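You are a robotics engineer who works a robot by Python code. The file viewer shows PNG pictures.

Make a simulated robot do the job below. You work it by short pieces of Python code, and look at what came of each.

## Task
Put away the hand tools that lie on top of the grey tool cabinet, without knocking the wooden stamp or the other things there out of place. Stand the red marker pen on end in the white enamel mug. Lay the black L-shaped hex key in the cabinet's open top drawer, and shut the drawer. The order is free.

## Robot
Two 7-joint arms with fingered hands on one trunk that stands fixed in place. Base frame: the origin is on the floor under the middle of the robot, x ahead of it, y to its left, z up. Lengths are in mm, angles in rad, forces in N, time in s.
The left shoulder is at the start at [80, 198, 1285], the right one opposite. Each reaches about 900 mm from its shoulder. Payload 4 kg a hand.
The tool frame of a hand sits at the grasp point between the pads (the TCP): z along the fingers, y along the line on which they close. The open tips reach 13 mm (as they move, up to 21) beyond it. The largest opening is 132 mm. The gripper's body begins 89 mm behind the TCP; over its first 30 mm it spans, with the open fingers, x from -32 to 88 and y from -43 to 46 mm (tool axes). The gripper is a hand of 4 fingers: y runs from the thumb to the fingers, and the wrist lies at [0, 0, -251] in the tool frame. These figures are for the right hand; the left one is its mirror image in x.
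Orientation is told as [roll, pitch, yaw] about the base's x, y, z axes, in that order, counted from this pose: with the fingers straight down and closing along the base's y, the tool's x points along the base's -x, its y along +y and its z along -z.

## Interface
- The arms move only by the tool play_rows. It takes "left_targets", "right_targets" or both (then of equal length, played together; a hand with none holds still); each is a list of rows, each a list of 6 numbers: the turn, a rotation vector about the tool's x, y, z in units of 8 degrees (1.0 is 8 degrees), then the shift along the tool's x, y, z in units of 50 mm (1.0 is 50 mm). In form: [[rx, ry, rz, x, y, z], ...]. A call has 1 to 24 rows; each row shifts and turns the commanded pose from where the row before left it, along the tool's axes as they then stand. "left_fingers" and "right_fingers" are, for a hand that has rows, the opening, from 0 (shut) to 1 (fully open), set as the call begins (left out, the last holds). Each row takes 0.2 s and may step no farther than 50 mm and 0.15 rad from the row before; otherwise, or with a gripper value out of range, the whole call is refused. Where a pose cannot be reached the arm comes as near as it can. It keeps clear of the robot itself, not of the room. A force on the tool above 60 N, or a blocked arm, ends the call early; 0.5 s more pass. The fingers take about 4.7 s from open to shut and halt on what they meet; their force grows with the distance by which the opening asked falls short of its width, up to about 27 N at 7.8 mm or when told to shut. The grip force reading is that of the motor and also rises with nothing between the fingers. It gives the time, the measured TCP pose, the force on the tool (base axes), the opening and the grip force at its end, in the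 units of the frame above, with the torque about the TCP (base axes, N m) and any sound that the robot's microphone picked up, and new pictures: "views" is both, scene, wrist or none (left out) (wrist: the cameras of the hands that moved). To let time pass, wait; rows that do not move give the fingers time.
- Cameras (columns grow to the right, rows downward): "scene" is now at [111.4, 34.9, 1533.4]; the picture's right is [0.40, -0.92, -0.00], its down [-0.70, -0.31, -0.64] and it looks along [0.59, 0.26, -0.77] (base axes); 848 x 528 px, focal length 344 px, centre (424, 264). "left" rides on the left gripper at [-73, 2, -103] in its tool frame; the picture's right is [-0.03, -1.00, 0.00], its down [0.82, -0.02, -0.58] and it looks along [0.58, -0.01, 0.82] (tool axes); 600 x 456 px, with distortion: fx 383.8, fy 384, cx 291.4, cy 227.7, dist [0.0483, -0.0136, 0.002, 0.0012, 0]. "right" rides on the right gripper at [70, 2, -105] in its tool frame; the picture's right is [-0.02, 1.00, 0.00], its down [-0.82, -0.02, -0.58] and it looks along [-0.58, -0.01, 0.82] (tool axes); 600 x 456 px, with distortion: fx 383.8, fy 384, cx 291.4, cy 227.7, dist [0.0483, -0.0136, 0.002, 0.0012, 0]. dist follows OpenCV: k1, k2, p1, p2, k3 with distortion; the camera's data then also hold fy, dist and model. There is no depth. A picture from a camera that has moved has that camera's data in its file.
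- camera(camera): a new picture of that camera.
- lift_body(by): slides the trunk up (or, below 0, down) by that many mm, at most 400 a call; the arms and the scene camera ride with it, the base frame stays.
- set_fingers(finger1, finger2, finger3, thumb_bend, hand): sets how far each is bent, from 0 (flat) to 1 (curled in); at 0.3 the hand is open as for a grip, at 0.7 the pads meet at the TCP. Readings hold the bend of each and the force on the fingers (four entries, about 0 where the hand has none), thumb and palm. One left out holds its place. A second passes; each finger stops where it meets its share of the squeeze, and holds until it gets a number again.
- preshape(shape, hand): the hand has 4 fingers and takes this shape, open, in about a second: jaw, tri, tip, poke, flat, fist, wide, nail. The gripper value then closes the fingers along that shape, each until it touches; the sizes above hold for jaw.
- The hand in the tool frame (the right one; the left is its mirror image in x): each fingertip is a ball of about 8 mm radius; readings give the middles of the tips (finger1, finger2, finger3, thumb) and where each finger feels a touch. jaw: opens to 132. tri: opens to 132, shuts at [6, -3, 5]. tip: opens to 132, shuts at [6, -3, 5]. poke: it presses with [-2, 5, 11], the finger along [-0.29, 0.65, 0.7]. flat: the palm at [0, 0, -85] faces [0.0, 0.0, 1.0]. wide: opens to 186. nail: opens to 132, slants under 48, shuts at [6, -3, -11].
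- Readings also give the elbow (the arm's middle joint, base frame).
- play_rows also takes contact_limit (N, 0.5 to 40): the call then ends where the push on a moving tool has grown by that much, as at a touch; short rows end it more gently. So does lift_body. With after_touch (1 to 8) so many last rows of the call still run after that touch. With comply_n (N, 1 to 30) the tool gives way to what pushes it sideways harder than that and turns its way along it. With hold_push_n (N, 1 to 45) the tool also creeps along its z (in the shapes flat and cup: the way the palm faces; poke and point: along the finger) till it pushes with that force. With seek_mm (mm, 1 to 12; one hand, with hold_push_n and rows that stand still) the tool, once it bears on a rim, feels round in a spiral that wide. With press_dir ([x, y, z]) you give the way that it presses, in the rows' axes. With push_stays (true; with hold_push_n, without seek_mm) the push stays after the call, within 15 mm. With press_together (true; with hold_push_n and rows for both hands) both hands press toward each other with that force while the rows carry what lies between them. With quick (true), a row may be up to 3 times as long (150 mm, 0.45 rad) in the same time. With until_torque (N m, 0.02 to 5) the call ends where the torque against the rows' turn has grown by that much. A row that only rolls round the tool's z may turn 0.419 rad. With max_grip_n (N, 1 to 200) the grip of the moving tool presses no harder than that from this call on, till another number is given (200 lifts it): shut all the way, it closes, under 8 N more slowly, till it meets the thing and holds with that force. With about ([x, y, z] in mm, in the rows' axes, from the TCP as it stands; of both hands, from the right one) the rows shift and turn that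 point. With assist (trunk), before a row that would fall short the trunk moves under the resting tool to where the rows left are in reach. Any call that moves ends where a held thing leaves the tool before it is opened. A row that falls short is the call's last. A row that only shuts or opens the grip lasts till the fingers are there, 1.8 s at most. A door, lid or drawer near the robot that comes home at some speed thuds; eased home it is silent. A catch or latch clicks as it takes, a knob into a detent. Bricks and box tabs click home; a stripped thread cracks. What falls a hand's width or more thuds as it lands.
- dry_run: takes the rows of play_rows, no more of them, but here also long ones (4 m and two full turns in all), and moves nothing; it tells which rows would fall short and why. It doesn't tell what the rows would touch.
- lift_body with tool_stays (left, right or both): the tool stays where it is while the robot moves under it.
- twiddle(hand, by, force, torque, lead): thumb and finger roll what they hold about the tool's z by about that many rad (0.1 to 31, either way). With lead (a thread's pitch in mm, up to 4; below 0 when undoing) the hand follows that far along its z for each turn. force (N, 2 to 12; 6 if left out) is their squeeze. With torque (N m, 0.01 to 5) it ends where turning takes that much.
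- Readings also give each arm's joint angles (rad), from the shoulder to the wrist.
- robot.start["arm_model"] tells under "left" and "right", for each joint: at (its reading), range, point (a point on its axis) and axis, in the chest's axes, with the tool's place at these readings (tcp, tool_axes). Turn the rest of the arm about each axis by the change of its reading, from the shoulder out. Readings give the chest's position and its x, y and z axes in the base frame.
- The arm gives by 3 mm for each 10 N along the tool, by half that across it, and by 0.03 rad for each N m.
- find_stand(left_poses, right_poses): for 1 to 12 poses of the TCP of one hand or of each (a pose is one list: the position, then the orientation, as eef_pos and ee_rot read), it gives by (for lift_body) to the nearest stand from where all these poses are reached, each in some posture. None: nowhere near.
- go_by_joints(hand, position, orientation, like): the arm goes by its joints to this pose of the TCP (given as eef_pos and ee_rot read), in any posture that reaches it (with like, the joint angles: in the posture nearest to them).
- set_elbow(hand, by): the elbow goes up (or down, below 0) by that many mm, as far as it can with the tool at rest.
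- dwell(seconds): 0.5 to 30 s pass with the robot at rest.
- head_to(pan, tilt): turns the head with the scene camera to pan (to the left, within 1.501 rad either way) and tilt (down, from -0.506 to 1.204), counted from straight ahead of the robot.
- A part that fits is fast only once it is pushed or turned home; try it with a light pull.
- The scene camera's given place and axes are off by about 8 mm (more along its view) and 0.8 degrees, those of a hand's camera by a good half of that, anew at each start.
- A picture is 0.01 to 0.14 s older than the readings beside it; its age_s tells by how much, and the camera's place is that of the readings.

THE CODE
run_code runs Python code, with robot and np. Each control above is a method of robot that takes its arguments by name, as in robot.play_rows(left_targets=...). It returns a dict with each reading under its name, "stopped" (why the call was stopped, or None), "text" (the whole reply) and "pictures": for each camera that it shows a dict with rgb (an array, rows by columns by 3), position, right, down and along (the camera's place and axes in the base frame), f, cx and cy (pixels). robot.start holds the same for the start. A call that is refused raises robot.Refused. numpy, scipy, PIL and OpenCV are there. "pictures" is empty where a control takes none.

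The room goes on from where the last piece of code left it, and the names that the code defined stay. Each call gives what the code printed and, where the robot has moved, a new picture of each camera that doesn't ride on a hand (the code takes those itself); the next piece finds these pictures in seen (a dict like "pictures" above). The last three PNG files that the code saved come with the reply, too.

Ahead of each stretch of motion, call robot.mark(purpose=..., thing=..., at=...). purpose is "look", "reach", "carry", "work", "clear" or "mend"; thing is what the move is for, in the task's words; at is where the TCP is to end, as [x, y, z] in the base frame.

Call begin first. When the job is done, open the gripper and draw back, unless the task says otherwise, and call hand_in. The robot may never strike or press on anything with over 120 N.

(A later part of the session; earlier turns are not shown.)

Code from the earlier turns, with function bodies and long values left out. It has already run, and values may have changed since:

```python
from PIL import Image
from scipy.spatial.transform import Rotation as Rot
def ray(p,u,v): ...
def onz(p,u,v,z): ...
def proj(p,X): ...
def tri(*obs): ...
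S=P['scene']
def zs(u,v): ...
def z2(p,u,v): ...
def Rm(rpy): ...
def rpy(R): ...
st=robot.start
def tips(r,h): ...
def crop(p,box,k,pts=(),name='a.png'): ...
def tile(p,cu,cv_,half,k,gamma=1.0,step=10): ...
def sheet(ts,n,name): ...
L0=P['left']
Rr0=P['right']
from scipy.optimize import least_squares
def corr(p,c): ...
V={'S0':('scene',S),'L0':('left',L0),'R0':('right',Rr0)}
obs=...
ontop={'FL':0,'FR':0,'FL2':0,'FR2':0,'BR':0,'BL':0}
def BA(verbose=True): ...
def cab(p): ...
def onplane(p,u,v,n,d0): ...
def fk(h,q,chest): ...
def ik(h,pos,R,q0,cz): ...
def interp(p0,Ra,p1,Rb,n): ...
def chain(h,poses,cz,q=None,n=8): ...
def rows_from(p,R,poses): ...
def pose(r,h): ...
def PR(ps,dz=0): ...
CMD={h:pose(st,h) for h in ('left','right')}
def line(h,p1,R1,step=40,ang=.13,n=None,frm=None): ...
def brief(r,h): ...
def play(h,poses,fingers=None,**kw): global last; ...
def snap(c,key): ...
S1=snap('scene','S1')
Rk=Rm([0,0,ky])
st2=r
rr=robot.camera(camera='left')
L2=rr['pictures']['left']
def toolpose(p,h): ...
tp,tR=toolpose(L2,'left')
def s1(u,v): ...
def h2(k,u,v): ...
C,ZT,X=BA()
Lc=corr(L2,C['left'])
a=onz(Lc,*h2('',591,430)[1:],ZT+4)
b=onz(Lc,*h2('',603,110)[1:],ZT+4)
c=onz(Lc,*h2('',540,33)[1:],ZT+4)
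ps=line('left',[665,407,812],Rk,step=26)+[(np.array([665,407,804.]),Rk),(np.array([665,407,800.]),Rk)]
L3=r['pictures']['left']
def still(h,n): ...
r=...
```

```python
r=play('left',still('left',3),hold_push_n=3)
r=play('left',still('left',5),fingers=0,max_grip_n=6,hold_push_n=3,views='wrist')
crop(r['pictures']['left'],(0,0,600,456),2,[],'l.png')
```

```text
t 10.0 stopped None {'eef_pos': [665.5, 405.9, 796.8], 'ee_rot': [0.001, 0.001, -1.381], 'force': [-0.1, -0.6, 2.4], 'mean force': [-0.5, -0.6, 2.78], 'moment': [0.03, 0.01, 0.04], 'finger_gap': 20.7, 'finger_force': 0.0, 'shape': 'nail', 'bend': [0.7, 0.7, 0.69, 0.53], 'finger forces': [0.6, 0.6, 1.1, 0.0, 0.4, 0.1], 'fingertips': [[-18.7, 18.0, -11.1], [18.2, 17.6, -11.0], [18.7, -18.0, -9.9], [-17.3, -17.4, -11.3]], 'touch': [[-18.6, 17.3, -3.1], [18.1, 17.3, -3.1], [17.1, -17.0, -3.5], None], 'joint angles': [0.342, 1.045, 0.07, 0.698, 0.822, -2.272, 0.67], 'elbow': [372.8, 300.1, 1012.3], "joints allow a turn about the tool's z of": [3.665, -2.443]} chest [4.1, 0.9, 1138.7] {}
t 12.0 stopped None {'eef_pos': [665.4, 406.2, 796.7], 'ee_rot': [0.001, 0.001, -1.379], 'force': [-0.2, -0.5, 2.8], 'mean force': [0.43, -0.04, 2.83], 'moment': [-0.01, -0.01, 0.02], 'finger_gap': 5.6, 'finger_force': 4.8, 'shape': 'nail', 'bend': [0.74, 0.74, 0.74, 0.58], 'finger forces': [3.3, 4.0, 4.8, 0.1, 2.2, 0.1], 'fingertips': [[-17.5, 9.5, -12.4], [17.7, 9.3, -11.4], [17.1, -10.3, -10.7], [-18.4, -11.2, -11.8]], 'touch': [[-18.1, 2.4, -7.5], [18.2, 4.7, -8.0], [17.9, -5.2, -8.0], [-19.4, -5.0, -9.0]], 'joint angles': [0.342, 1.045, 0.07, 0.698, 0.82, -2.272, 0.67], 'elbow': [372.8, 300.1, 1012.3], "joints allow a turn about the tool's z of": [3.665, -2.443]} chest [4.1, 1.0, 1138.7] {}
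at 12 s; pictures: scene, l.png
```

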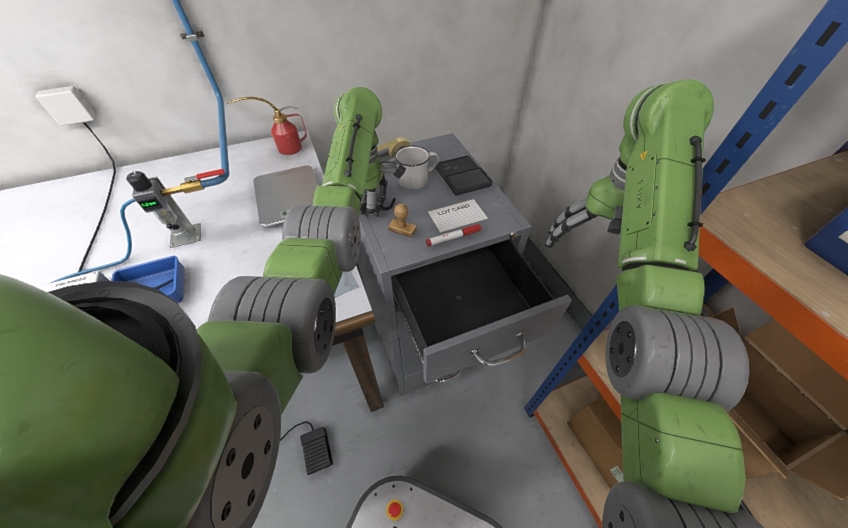

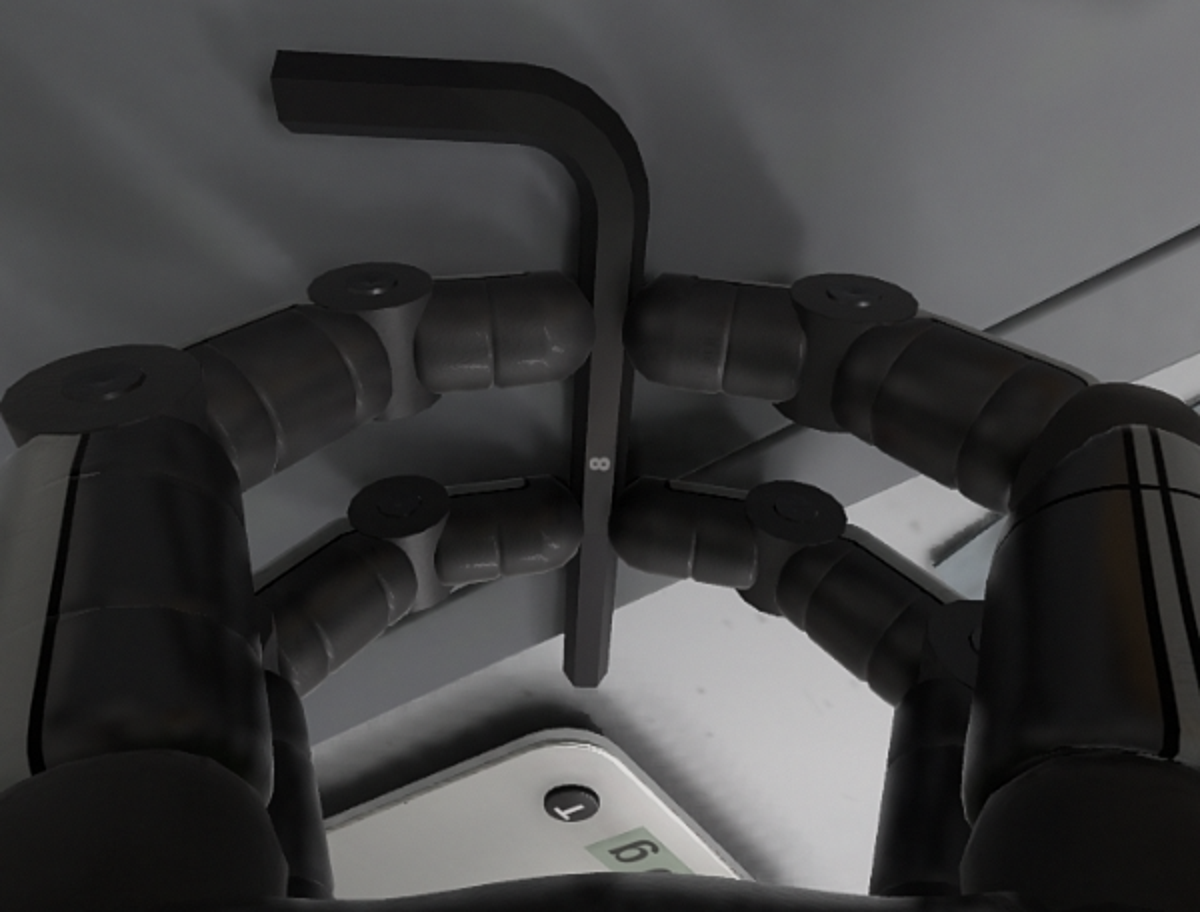

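```python
U=(X['FR']-X['FL']);U[2]=0;U/=np.linalg.norm(U);N=np.array([-U[1],U[0],0]);O=X['FL'].copy()
def uncab(u,n,z): return np.r_[(O+u*U+n*N)[:2],z]
def cab(p): d=np.array(p)-O; return np.array([d@U,d@N,p[2]])
pd=uncab(160,-88,645);print(pd,np.degrees(np.arctan2(U[1],U[0])))
robot.mark(purpose='carry',thing='black L-shaped hex key',at=pd.round().tolist())
p0=CMD['left'][0]
r=play('left',[(p0+[0,0,d],Rk) for d in (8,16,24,40,62,85)],views='wrist');L4=r['pictures']['left']
crop(L4,(0,0,600,456),2,[],'l.png')
Q={k:corr(p,C[c]) for k,(c,p) in V.items()}
print('knob',tri((Q['S1'],)+s1(405,401)[1:],(Q['S0'],)+zs(422,518)[1:]))
b=onz(Q['S1'],*s1(411,466)[1:],ZT+16);print('base',b)
o,d=ray(Q['S1'],*s1(405,401)[1:]);print(o+d*np.linalg.norm((b-o)[:2])/np.linalg.norm(d[:2]))
```

```text
[538.853 116.014 645.   ] -45.07873678002893
t 13.6 stopped None {'eef_pos': [663.8, 407.8, 881.1], 'ee_rot': [-0.005, 0.0, -1.381], 'force': [0.2, 0.0, -0.7], 'moment': [-0.01, -0.02, 0.0], 'finger_gap': 5.4, 'finger_force': 5.9, 'shape': 'nail', 'bend': [0.75, 0.74, 0.74, 0.58], 'finger forces': [3.0, 4.1, 4.8, 0.1, 2.2, 0.0], 'fingertips': [[-18.1, 8.3, -11.0], [17.7, 9.3, -11.4], [17.1, -10.3, -10.7], [-18.4, -11.2, -11.8]], 'touch': [[-16.5, 1.6, -6.4], [20.3, 3.0, -6.5], [16.7, -4.4, -7.3], [-19.8, -5.3, -7.6]], 'joint angles': [0.346, 1.091, 0.251, 0.6, 1.007, -2.529, 0.852], 'elbow': [380.8, 307.4, 1058.7], "joints allow a turn about the tool's z of": [3.84, -2.269]} chest [4.3, 1.1, 1138.6] {}
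knob (array([611.859, 298.184, 869.705]), [0.1, 0.1])
base [619.718 301.498 810.902]
[619.304 302.272 861.944]
at 14 s; pictures: scene, l.png
```

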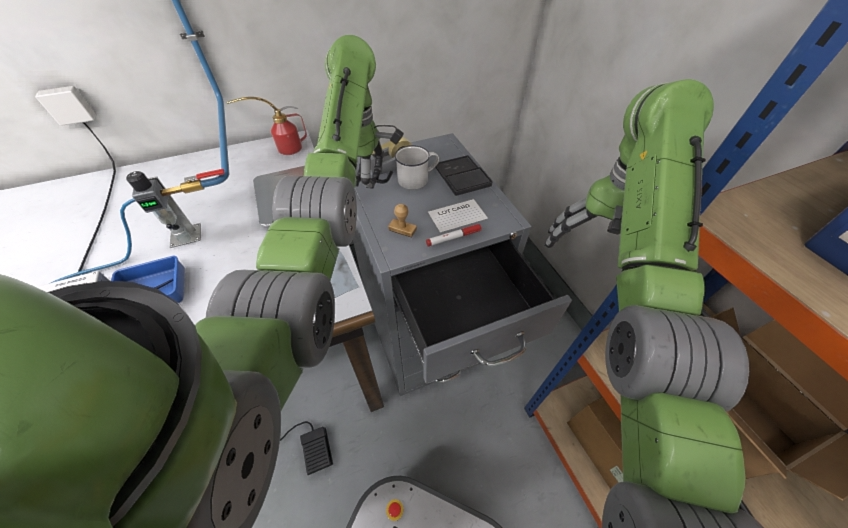

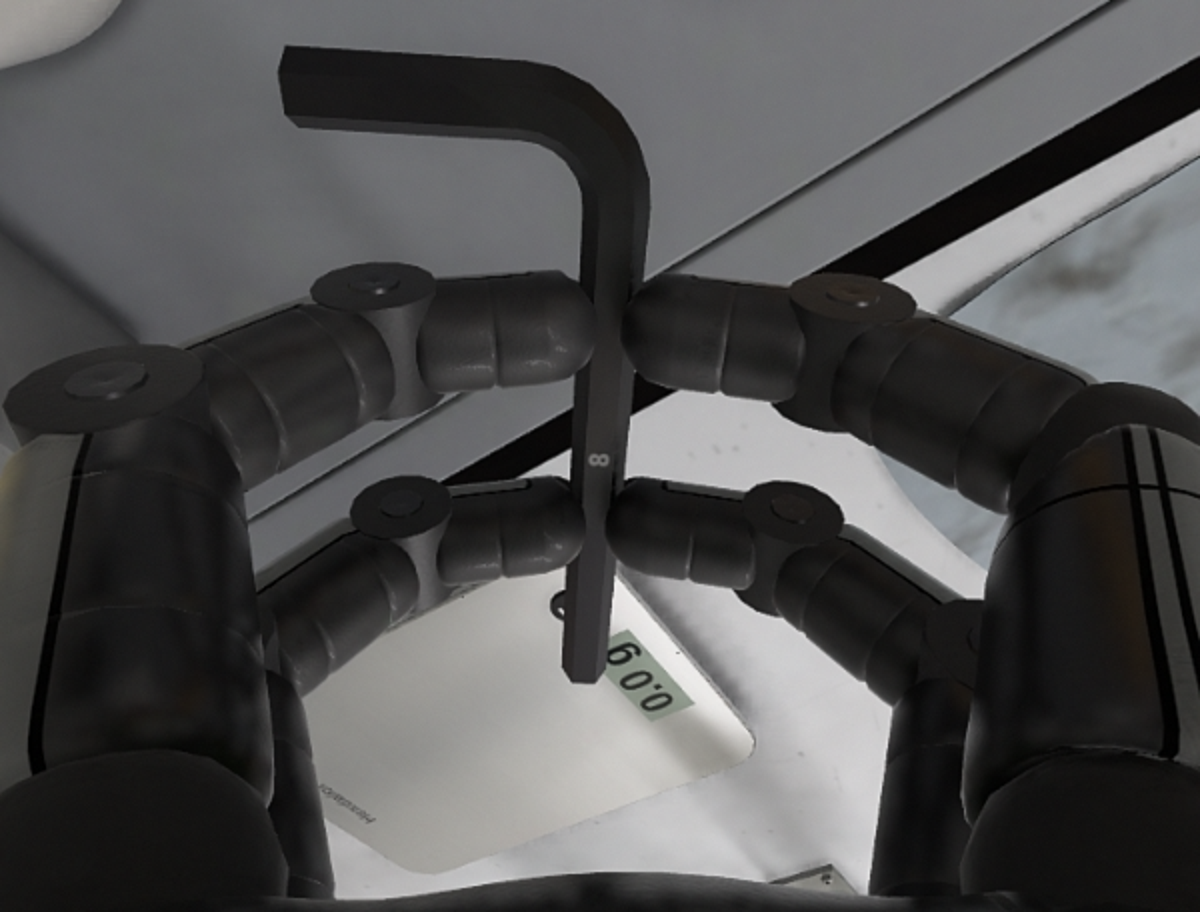

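```python
from scipy.interpolate import PchipInterpolator
def curve(h,way,R1,step=38,ang=.13,rot=(0,1),ease=True,n=None):
    p0,Ra=CMD[h];W=np.array([p0]+[np.array(w,float) for w in way])
    s=np.r_[0,np.cumsum(np.linalg.norm(np.diff(W,axis=0),axis=1))];f=PchipInterpolator(s,W)
    D=f(np.linspace(0,s[-1],400));L=np.r_[0,np.cumsum(np.linalg.norm(np.diff(D,axis=0),axis=1))]
    rv=Rot.from_matrix(R1@Ra.T).as_rotvec()
    for m in ([n] if n else range(2,80)):
        w=np.ones(m)
        if ease and m>4: w[0]=w[-1]=.45;w[1]=w[-2]=.8
        t=np.cumsum(w)/w.sum();tr_=np.clip((t-rot[0])/(rot[1]-rot[0]),0,1)
        if np.diff(np.r_[0,t]).max()*L[-1]<=step and np.diff(np.r_[0,tr_]).max()*np.linalg.norm(rv)<=ang: break
    return [(np.array([np.interp(a*L[-1],L,D[:,i]) for i in range(3)]),Rot.from_rotvec(rv*b).as_matrix()@Ra) for a,b in zip(t,tr_)]
def dry(h,ps): print(len(ps),robot.dry_run(**{h+'_targets':rows_from(*CMD[h],ps)})['text'])
Rd=Rm([0,0,np.radians(-45)]);pd=uncab(165,-90,645)
ps=curve('left',[[660,394,906],[640,348,918],[598,250,912],[556,146,868],[pd[0],pd[1],800]],Rd,rot=(.05,.9))
print(np.array([p for p,_ in ps]).round());dry('left',ps)
r=play('left',ps,views='both');L5=r['pictures']['left'];V['L5']=('left',L5)
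crop(corr(L5,C['left']),(0,0,600,456),2,[X['FL'],X['FL2'],X['spot'],pd],'l.png')
crop(r['pictures']['scene'],(300,110,620,410),4,[],'a.png')
```

```text
[[663. 401. 897.]
 [653. 379. 913.]
 [639. 345. 918.]
 [624. 311. 917.]
 [610. 278. 915.]
 [595. 244. 911.]
 [582. 210. 903.]
 [569. 178. 890.]
 [557. 149. 871.]
 [548. 127. 843.]
 [543. 116. 816.]
 [541. 111. 800.]]
12 every row is in reach
left fingertips at the last pose, as now bent (base frame): [[558.0, 104.0, 810.0], [533.0, 130.0, 810.0], [520.0, 117.0, 810.0], [545.0, 91.0, 811.0]]
t 17.1 stopped None {'eef_pos': [539.4, 111.8, 799.0], 'ee_rot': [0.003, 0.001, -0.79], 'force': [-0.1, -0.1, -0.8], 'moment': [0.01, -0.01, 0.0], 'finger_gap': 4.3, 'finger_force': 6.1, 'shape': 'nail', 'bend': [0.74, 0.74, 0.74, 0.59], 'finger forces': [3.5, 4.0, 5.0, 0.0, 2.8, 0.0], 'fingertips': [[-18.1, 8.3, -11.0], [17.7, 9.3, -11.4], [17.1, -10.3, -10.7], [-18.0, -10.4, -10.6]], 'touch': [[-16.2, 2.6, -5.5], [20.4, 3.4, -7.5], [16.1, -4.0, -7.3], [-18.5, -5.0, -7.9]], 'joint angles': [-0.187, -0.042, 1.529, 0.398, 0.911, -2.403, 1.881], 'elbow': [240.3, 167.2, 993.4], "joints allow a turn about the tool's z of": [5.236, -1.222]} chest [4.5, -0.7, 1138.8] {}
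at 17 s; pictures: scene, l.png, a.png
```

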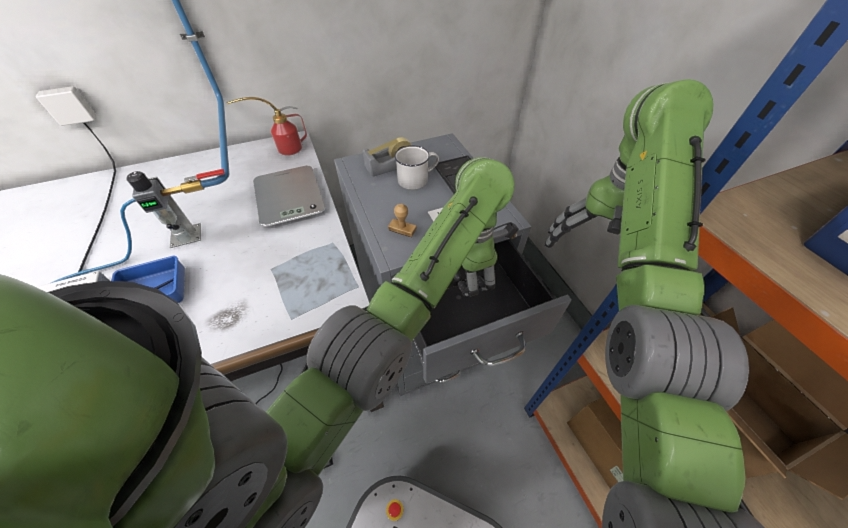

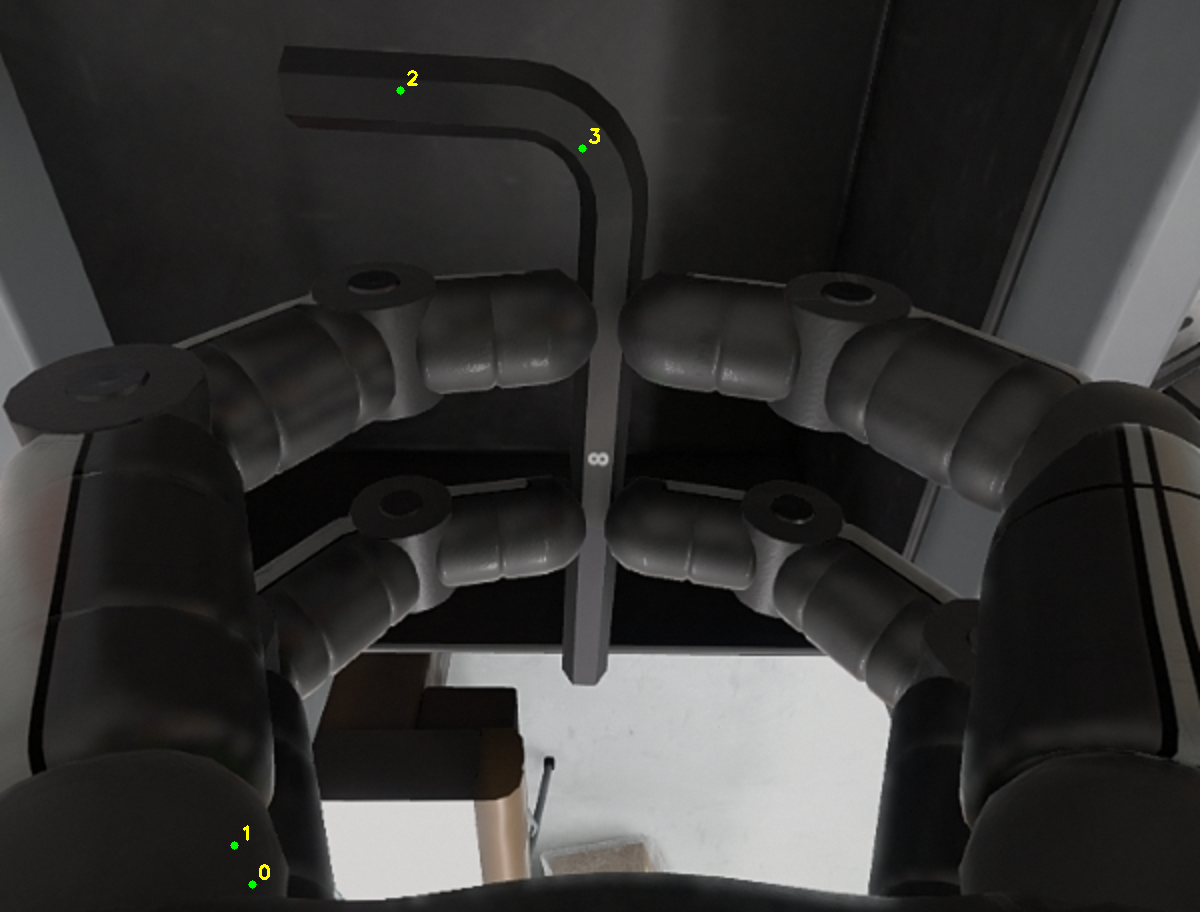

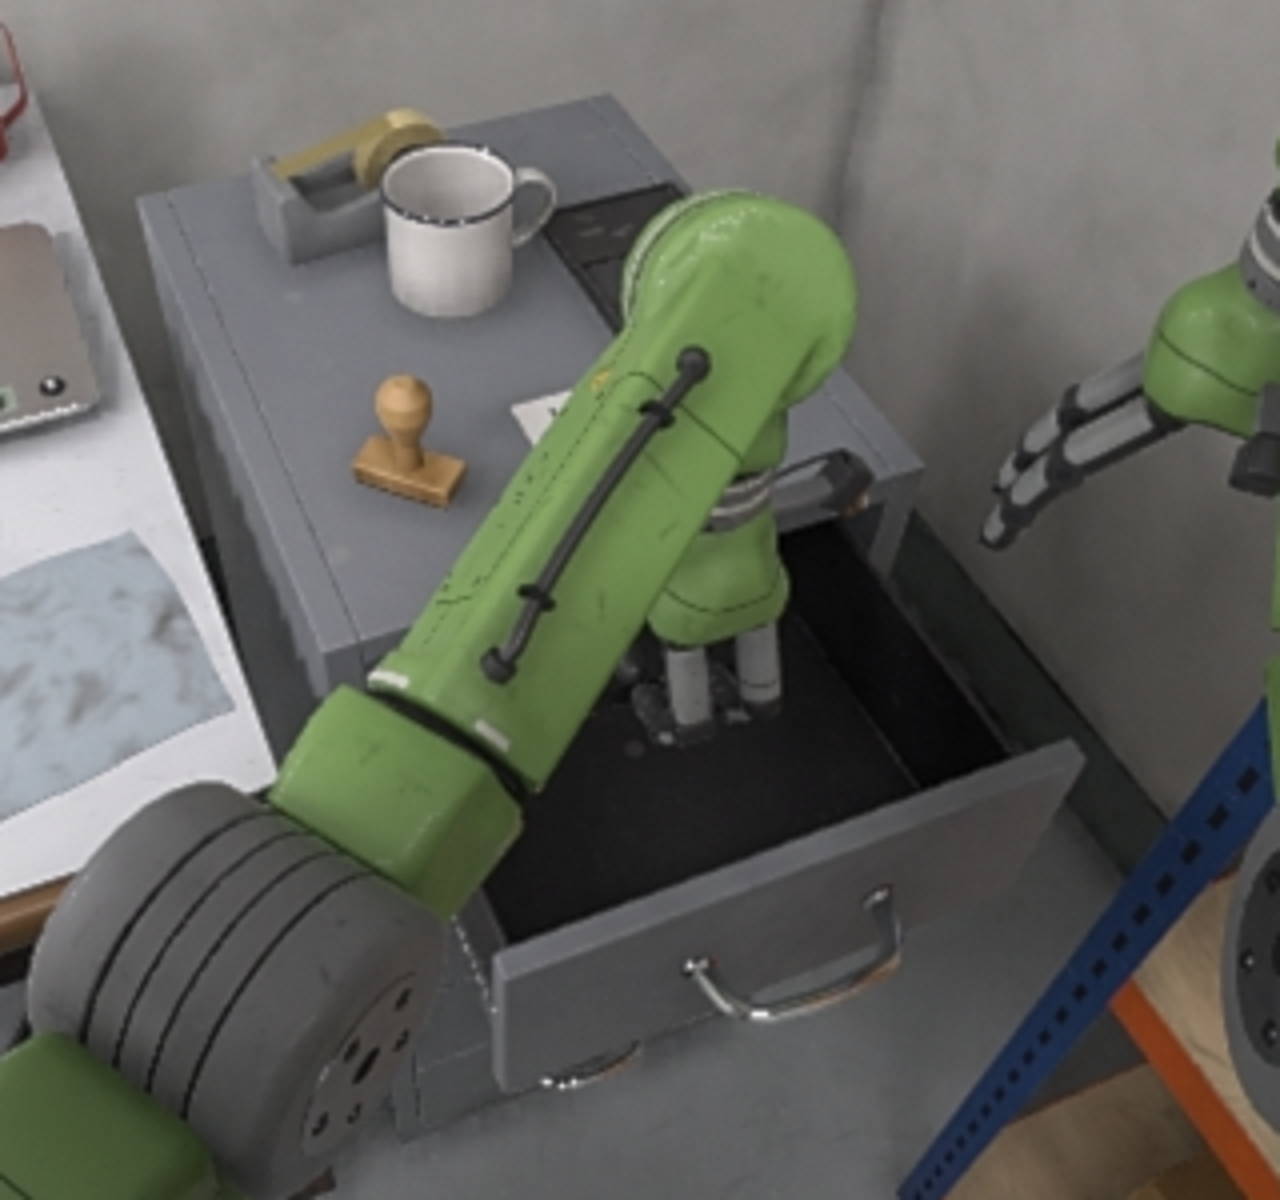

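```python
Lc=corr(L5,C['left'])
for uv in [(1120,20),(1000,330)]: print('panel inner top',cab(onz(Lc,*h2('',*uv)[1:],755)))
for uv in [(1188,100),(1085,365)]: print('panel top',cab(onz(Lc,*h2('',*uv)[1:],773)))
for uv in [(5,75),(105,325)]: print('cab lip',cab(onz(Lc,*h2('',*uv)[1:],777)))
for uv in [(878,40),(845,210)]: print('floor',cab(onplane(Lc,*h2('',*uv)[1:],N,O@N-183)))
w=cab(onz(Lc,*h2('',700,647)[1:],755));print('left wall',w)
print('floor',cab(onplane(Lc,*h2('',700,452)[1:],U,O@U+w[0])))
```

```text
panel inner top [ 213.72  -178.581  755.   ]
panel inner top [ 157.117 -178.534  755.   ]
panel top [ 205.053 -182.707  773.   ]
panel top [ 158.853 -185.982  773.   ]
cab lip [205.79   -4.403 777.   ]
cab lip [165.442  -4.798 777.   ]
floor [ 194.023 -183.     626.082]
floor [ 142.315 -183.     631.56 ]
left wall [  55.06  -126.545  755.   ]
floor [  55.06  -138.565  657.536]
at 17 s; pictures: none, as the robot has not moved
```

```python
ps=curve('left',[[pd[0],pd[1],670]],Rd);dry('left',ps+[(np.r_[pd[:2],622],Rd)])
r=play('left',ps)
if not r['stopped']:
    r=play('left',line('left',[pd[0],pd[1],622],Rd,step=3),contact_limit=2.5,views='wrist')
    crop(r['pictures']['left'],(0,0,600,456),2,[],'l.png')
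```

```text
5 every row is in reach
left fingertips at the last pose, as now bent (base frame): [[558.0, 104.0, 632.0], [533.0, 130.0, 632.0], [520.0, 117.0, 632.0], [545.0, 91.0, 632.0]]
t 18.4 stopped None {'eef_pos': [538.0, 110.3, 669.1], 'ee_rot': [0.001, 0.002, -0.79], 'force': [0.8, 0.7, -0.4], 'moment': [0.0, 0.03, 0.0], 'finger_gap': 4.3, 'finger_force': 5.9, 'shape': 'nail', 'bend': [0.74, 0.74, 0.74, 0.59], 'finger forces': [3.7, 4.0, 5.0, 0.0, 2.9, 0.0], 'fingertips': [[-18.1, 8.3, -11.0], [17.7, 9.3, -11.4], [17.1, -10.3, -10.7], [-18.0, -10.4, -10.6]], 'touch': [[-15.7, 2.2, -6.3], [19.3, 2.7, -6.5], [17.2, -3.7, -6.6], [-19.1, -4.4, -6.6]], 'joint angles': [-0.19, -0.061, 1.203, 0.51, 0.674, -2.025, 1.646], 'elbow': [235.7, 168.4, 936.2], "joints allow a turn about the tool's z of": [4.887, -1.396]} chest [4.8, -0.7, 1138.8] {}
t 21.4 stopped stopped in row 13 (left hand): the force on the tool changed by as much as was asked; the commanded pose now lies on the row's line, as far along as the tool got {'eef_pos': [540.7, 110.9, 638.4], 'ee_rot': [0.003, 0.002, -0.79], 'force': [0.2, -0.9, 0.2], 'moment': [0.05, 0.03, 0.0], 'finger_gap': 4.3, 'finger_force': 6.5, 'shape': 'nail', 'bend': [0.75, 0.74, 0.74, 0.58], 'finger forces': [4.4, 4.9, 5.6, 0.0, 3.0, 0.1], 'fingertips': [[-18.1, 8.3, -11.0], [17.7, 9.3, -11.4], [18.1, -9.3, -10.6], [-17.5, -10.7, -11.9]], 'touch': [[-14.6, 2.4, -5.7], [19.6, 3.2, -6.3], [16.6, -3.8, -6.9], [-21.7, -5.3, -6.2]], 'joint angles': [-0.188, -0.031, 1.112, 0.504, 0.621, -1.927, 1.595], 'elbow': [238.8, 166.8, 922.7], "joints allow a turn about the tool's z of": [4.712, -1.396]} chest [4.5, -0.8, 1138.7] {}
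at 21 s; pictures: scene, l.png
```

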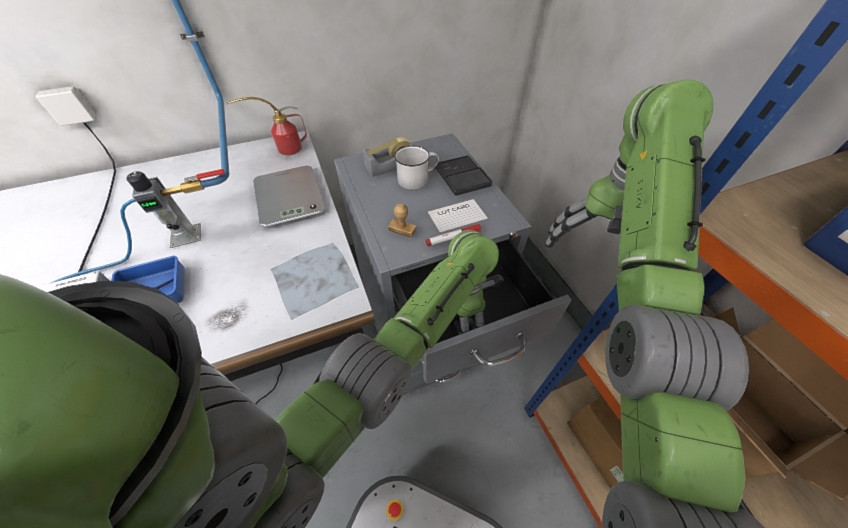

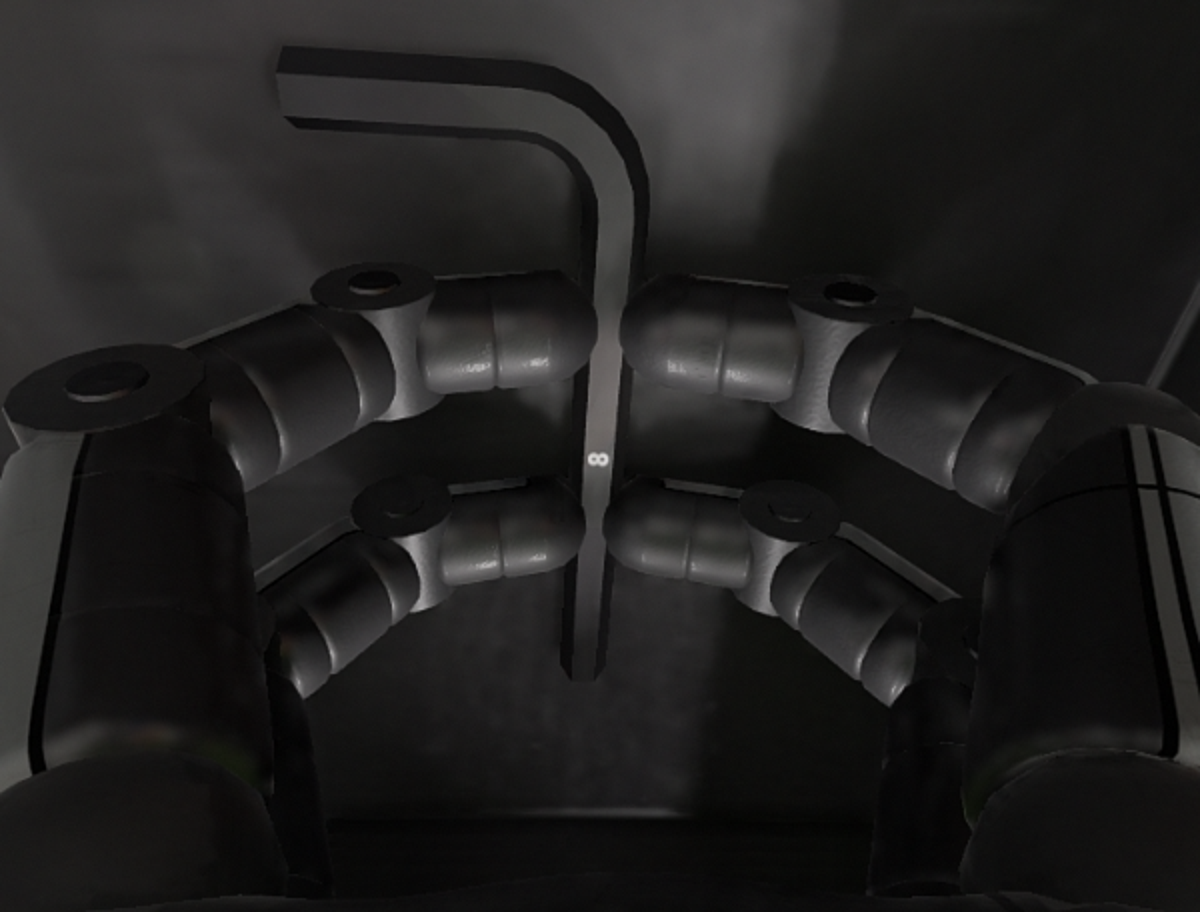

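```python
robot.mark(purpose='clear',thing='black L-shaped hex key',at=[541,111,760])
p0=CMD['left'][0]
r=play('left',[(p0+[0,0,d],Rd) for d in (0.5,1,1,1,4,20,50,85,120)],fingers=0.23,views='wrist');L6=r['pictures']['left']
Image.fromarray((255*(L6['rgb']/255.)**.6).astype(np.uint8)).save('b.png')
if not r['stopped'] and r['left_finger_gap']>22:
    robot.mark(purpose='reach',thing='red marker pen',at=[676,152,798])
    ps=curve('left',[[543,112,805],[562,118,850],[615,135,874],[672,156,872]],Rd);dry('left',ps)
    r=play('left',ps);L7=snap('left','L7');st7=r
    crop(corr(L7,C['left']),(0,0,600,456),2,[X['capb'],X['card2'],X['card3'],X['FL']],'l.png')
sheet([tile(S,417,208,28,12),tile(S1,416,167,28,12)],2,'a.png')
```

```text
t 23.7 stopped None {'eef_pos': [539.1, 112.1, 757.9], 'ee_rot': [-0.002, -0.005, -0.779], 'force': [-0.1, -0.5, 0.8], 'moment': [0.03, -0.02, 0.0], 'finger_gap': 28.4, 'finger_force': 0.1, 'shape': 'nail', 'bend': [0.66, 0.66, 0.66, 0.5], 'finger forces': [0.0, 0.0, 0.0, 0.1, 0.0, 0.0], 'fingertips': [[-17.3, 23.1, -11.5], [18.1, 23.4, -11.9], [18.2, -22.9, -11.6], [-18.1, -22.8, -11.2]], 'joint angles': [-0.182, -0.08, 1.461, 0.424, 0.817, -2.257, 1.787], 'elbow': [235.8, 170.3, 976.2], "joints allow a turn about the tool's z of": [5.236, -1.222]} chest [4.2, -0.8, 1138.7] {}
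8 every row is in reach
left fingertips at the last pose, as now bent (base frame): [[700.0, 161.0, 883.0], [674.0, 187.0, 883.0], [642.0, 154.0, 883.0], [668.0, 129.0, 883.0]]
t 26.3 stopped None {'eef_pos': [672.0, 157.5, 871.1], 'ee_rot': [-0.003, -0.005, -0.779], 'force': [-0.6, -0.6, -0.7], 'moment': [0.02, 0.02, -0.02], 'finger_gap': 28.4, 'finger_force': 0.0, 'shape': 'nail', 'bend': [0.66, 0.66, 0.66, 0.5], 'finger forces': [0.1, 0.0, 0.0, 0.0, 0.0, 0.1], 'fingertips': [[-17.3, 23.1, -11.5], [18.1, 23.4, -11.9], [18.2, -22.9, -11.6], [-18.1, -22.8, -11.2]], 'joint angles': [-0.066, 0.808, 0.846, 0.213, 0.892, -2.365, 1.744], 'elbow': [365.0, 178.9, 1069.5], "joints allow a turn about the tool's z of": [5.061, -1.222]} chest [3.8, 0.4, 1137.5] {}
at 26 s; pictures: scene, b.png, l.png, a.png
```

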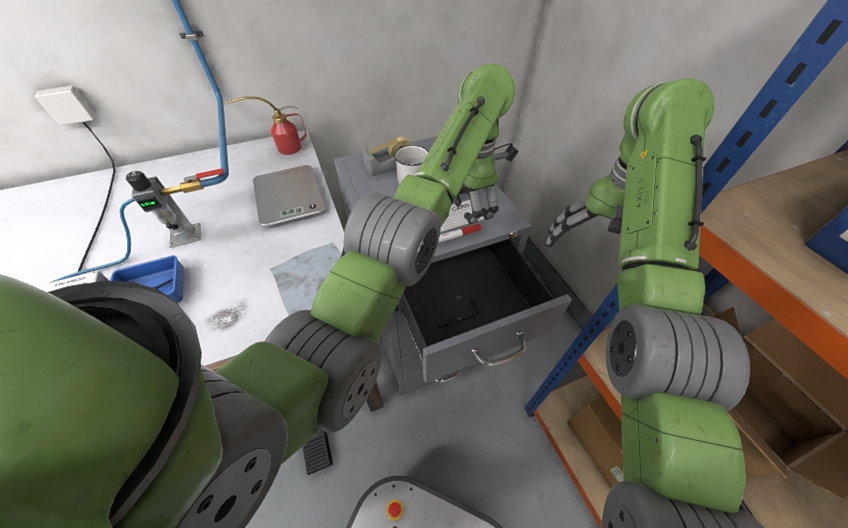

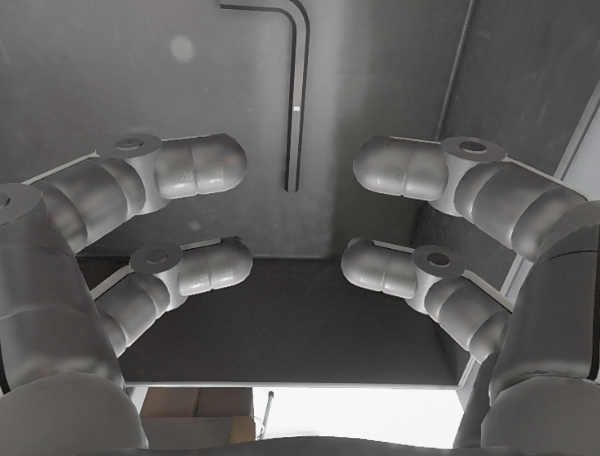

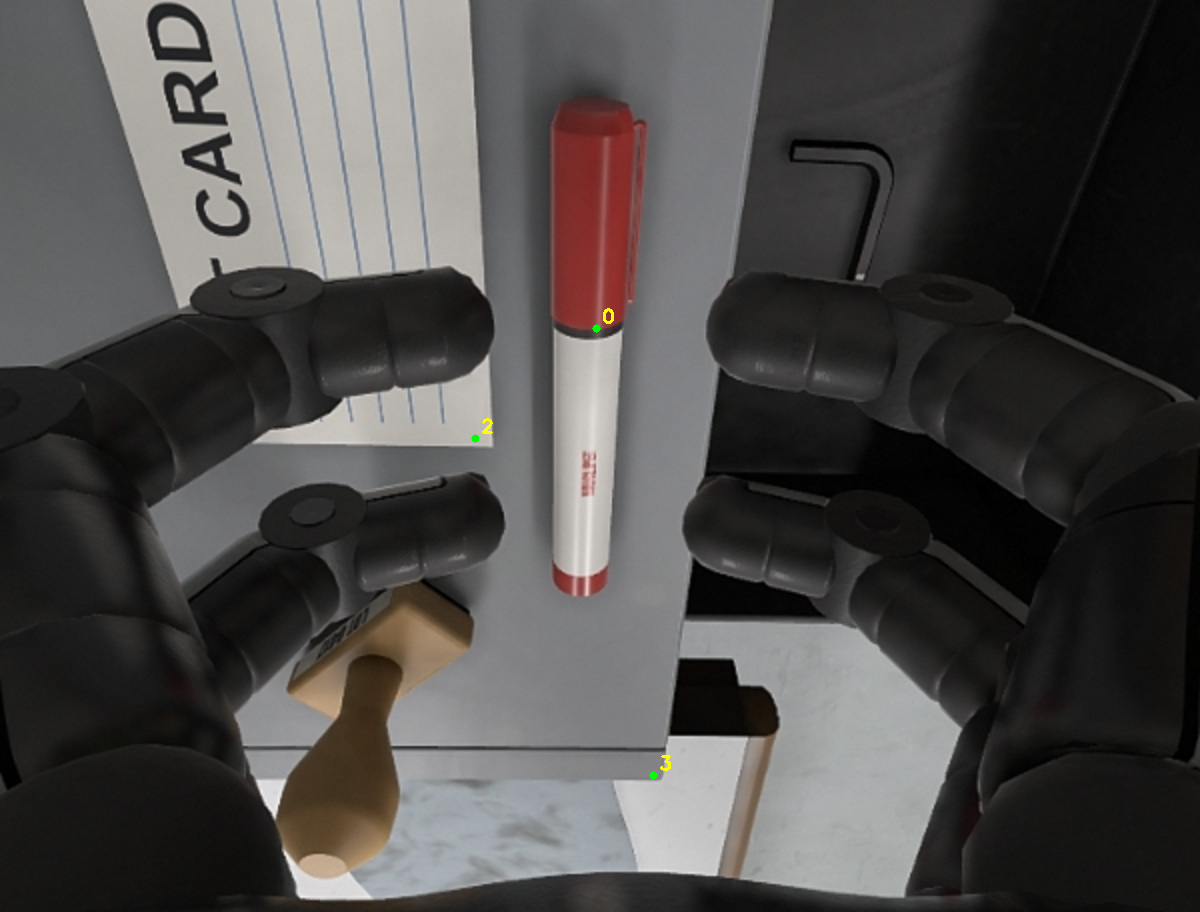

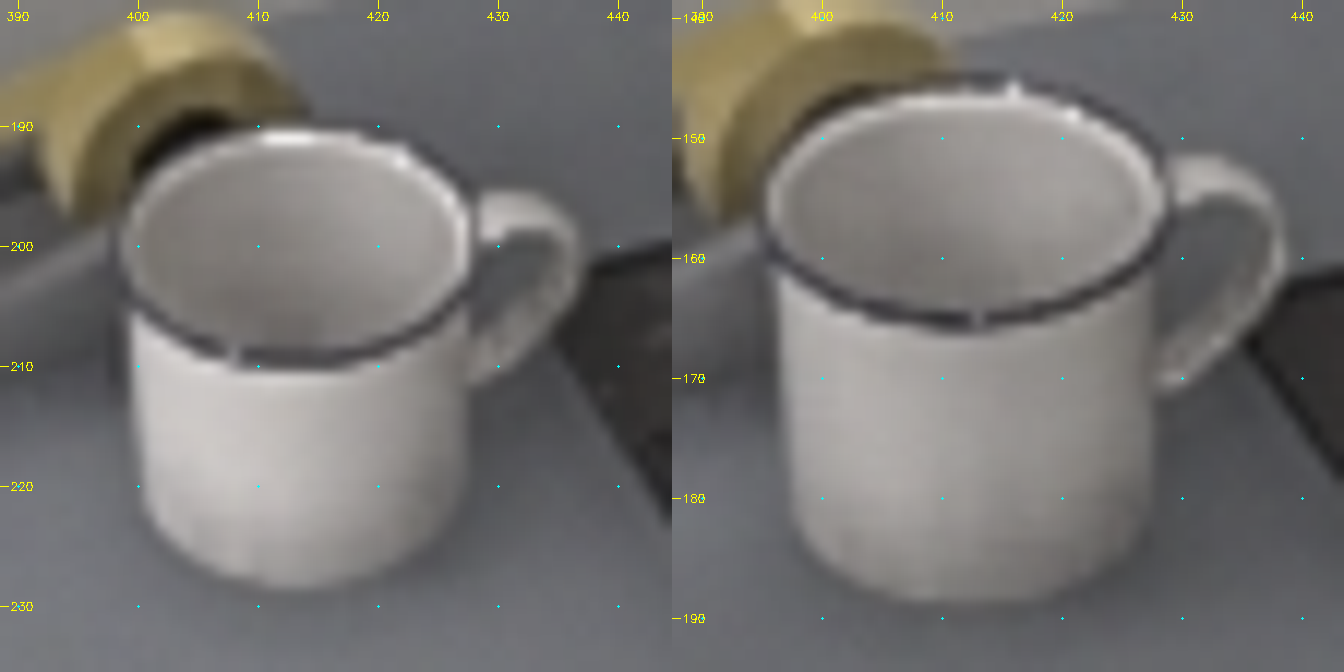

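```python
obs['FL']+=[h2('L7',662,780)];obs['FL2']+=[h2('L7',666,749)];obs['card3']+=[h2('L7',493,446)];obs['capb']+=[h2('L7',588,333)+(2.,)]
obs['key8']+=[h2('L3',588,450)+(2.,)];obs['tab']+=[h2('L7',747,736)]
C,ZT,X=BA(False);print(C,ZT);Q={k:corr(p,C[c]) for k,(c,p) in V.items()}
U=(X['FR']-X['FL']);U[2]=0;U/=np.linalg.norm(U);N=np.array([-U[1],U[0],0]);O=X['FL'].copy();print(O,U,cab(X['DR']))
Lc=Q['L7']
for zt in (ZT,799):
    g=lambda u,v,h=9: onz(Lc,*h2('',u,v)[1:],zt+h)
    e1,eb,e0=g(594,107),g(588,320),g(580,577)
    print(zt,e1,eb,e0,'len',np.linalg.norm(e1-e0),'cap',np.linalg.norm(e1-eb),'yaw',np.degrees(np.arctan2(*(e1-e0)[1::-1])),'dcap',np.linalg.norm(g(551,200)-g(631,200)),'dbar',np.linalg.norm(g(554,400)-g(618,400)),'clip',np.linalg.norm(g(591,200)-g(642,200)))
rim={'S0':[(398.3,200),(428.3,200),(413,209.2),(413,189.7),(402,206.2),(424,206),(402,193.2),(424,193)],'S1':[(395,156),(429,155),(412,165.2),(412,145.3),(400,162.3),(424,162.2),(400,148.3),(424,148.3)]}
base={'S0':[(413,228.6),(405,226.3),(422,225.8)],'S1':[(412,188.8),(402,186.2),(422,186.2)]}
def f(x):
    r=[]
    for k in rim:
        for uv in rim[k]: r.append(np.linalg.norm(onz(Q[k],*uv,x[2])[:2]-x[:2])-x[3])
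        for uv in base[k]: r.append(np.linalg.norm(onz(Q[k],*uv,ZT+3)[:2]-x[:2])-(x[3]-2))
    return r
s=least_squares(f,[806,358,880,42]);print('mug',s.x,np.round(s.fun,1));MUG=s.x
print([np.linalg.norm(onz(Q['L2'],*h2('',*uv)[1:],ZT+4)[:2]-MUG[:2]).round(1) for uv in [(168,2),(150,38),(115,66)]])
crop(Lc,(230,30,370,190),8,[],'l.png')
```

```text
sd [3.17 2.78 2.09 0.19 0.21 0.17 1.06 1.07 1.15 0.27 0.23 0.17 1.09 1.01 1.31 0.2  0.21 0.28 1.28]
{'scene': array([ 3.814, -0.478,  2.487, -1.277,  0.322,  0.276]), 'left': array([ 0.13 ,  6.541,  1.129, -0.448, -0.172,  0.789]), 'right': array([ 0.135,  1.244,  2.156, -0.159, -0.019,  0.407])} 796.7246615031751
[487.317 290.529 796.712] [ 0.706 -0.708  0.   ] [ 354.83  -197.965  771.559]
796.7246615031751 [691.99  134.024 805.725] [658.396 167.862 805.725] [597.825 229.295 805.725] len 133.95393048608756 cap 47.68196529727387 yaw -45.334778218994146 dcap 17.689453008038218 dbar 16.69042712305611 clip 11.280011016921119
799 [692.344 133.751 808.   ] [659.196 167.141 808.   ] [599.427 227.76  808.   ] len 132.17871782950976 cap 47.050064255034464 yaw -45.3347782189941 dcap 17.45502509126217 dbar 16.469238708763033 clip 11.13052366518079
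mug [801.665 357.445 875.333  42.638] [ 0.   0.7 -1.3  0.  -0.2 -0.8  0.  -1.   2.   1.2 -0.8 -0.2  1.1  0.7  0.2 -0.3  1.2 -0.1  0.  -0.5 -0.5 -1.5]
[np.float64(42.1), np.float64(42.2), np.float64(41.5)]
at 26 s; pictures: l.png
```

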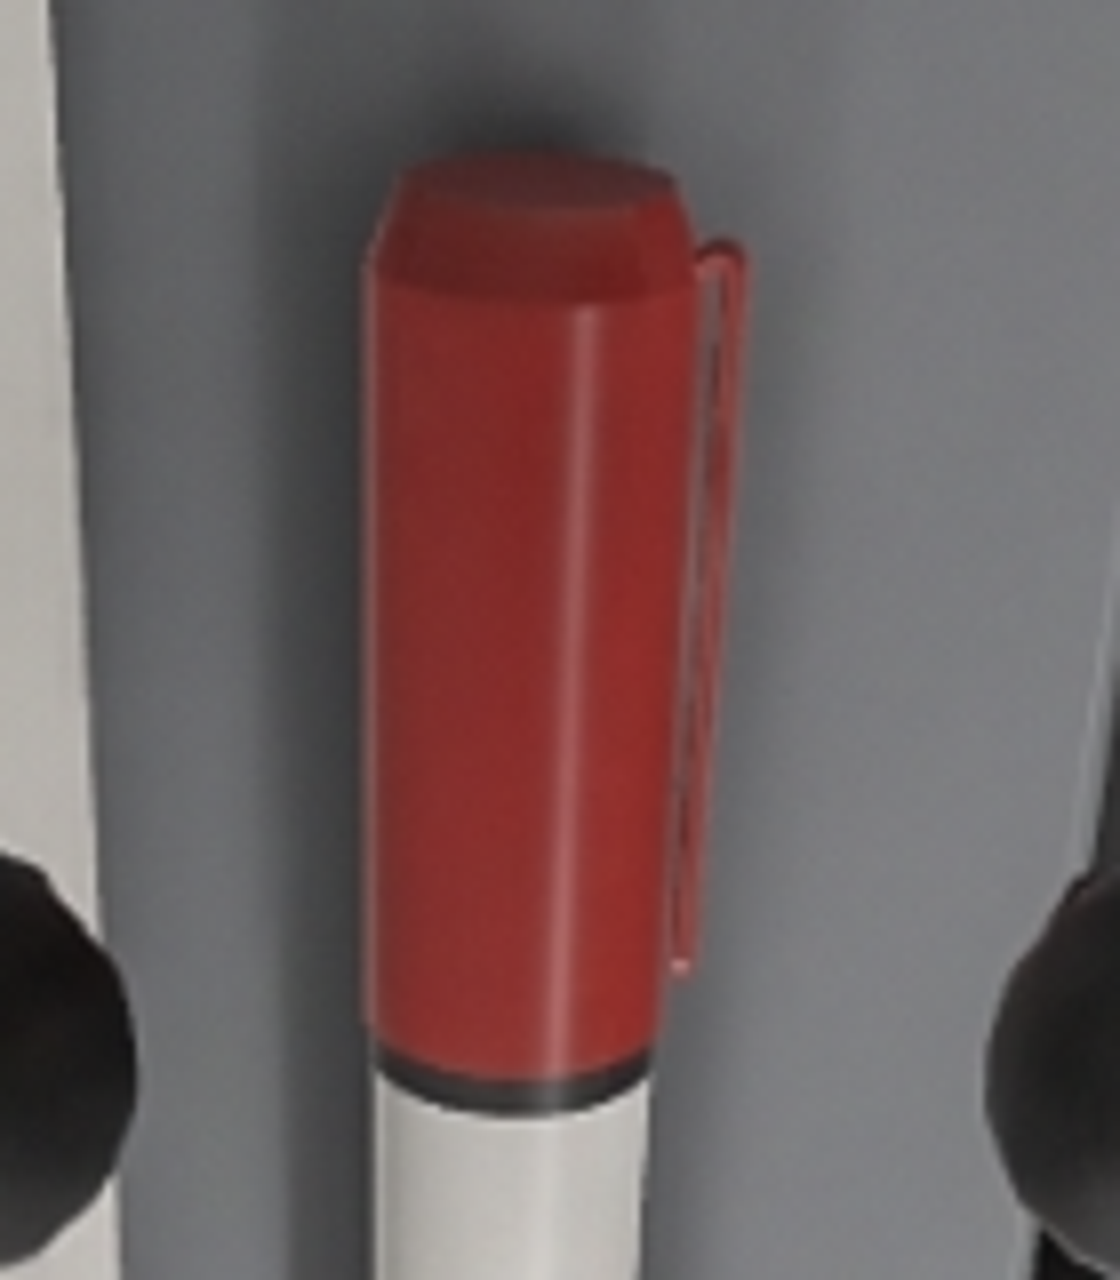

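```python
Rp=Rm([0,0,np.radians(-45.3)]);pg=np.array([670.5,154.8,798.])
robot.mark(purpose='reach',thing='red marker pen',at=[670,155,797])
r=play('left',[(pg+[0,0,d],Rp) for d in (58,34,14,4,0)],fingers=0.255,views='wrist')
crop(r['pictures']['left'],(0,0,600,456),2,[],'l.png')
```

```text
t 27.8 stopped None {'eef_pos': [669.1, 155.4, 797.9], 'ee_rot': [-0.003, -0.004, -0.788], 'force': [-0.6, -0.1, 0.7], 'moment': [0.02, 0.0, 0.03], 'finger_gap': 33.6, 'finger_force': 0.0, 'shape': 'nail', 'bend': [0.64, 0.65, 0.64, 0.49], 'finger forces': [0.4, 0.1, 0.0, 0.0, 0.1, 0.0], 'fingertips': [[-18.1, 24.7, -11.1], [17.6, 25.4, -10.8], [18.0, -25.0, -11.2], [-17.9, -25.4, -10.6]], 'touch': [[-16.4, 24.2, -3.0], None, None, None], 'joint angles': [-0.068, 0.717, 0.735, 0.323, 0.789, -2.211, 1.635], 'elbow': [359.3, 177.1, 1021.6], "joints allow a turn about the tool's z of": [4.887, -1.396]} chest [4.6, 0.6, 1135.7] {}
at 28 s; pictures: scene, l.png
```

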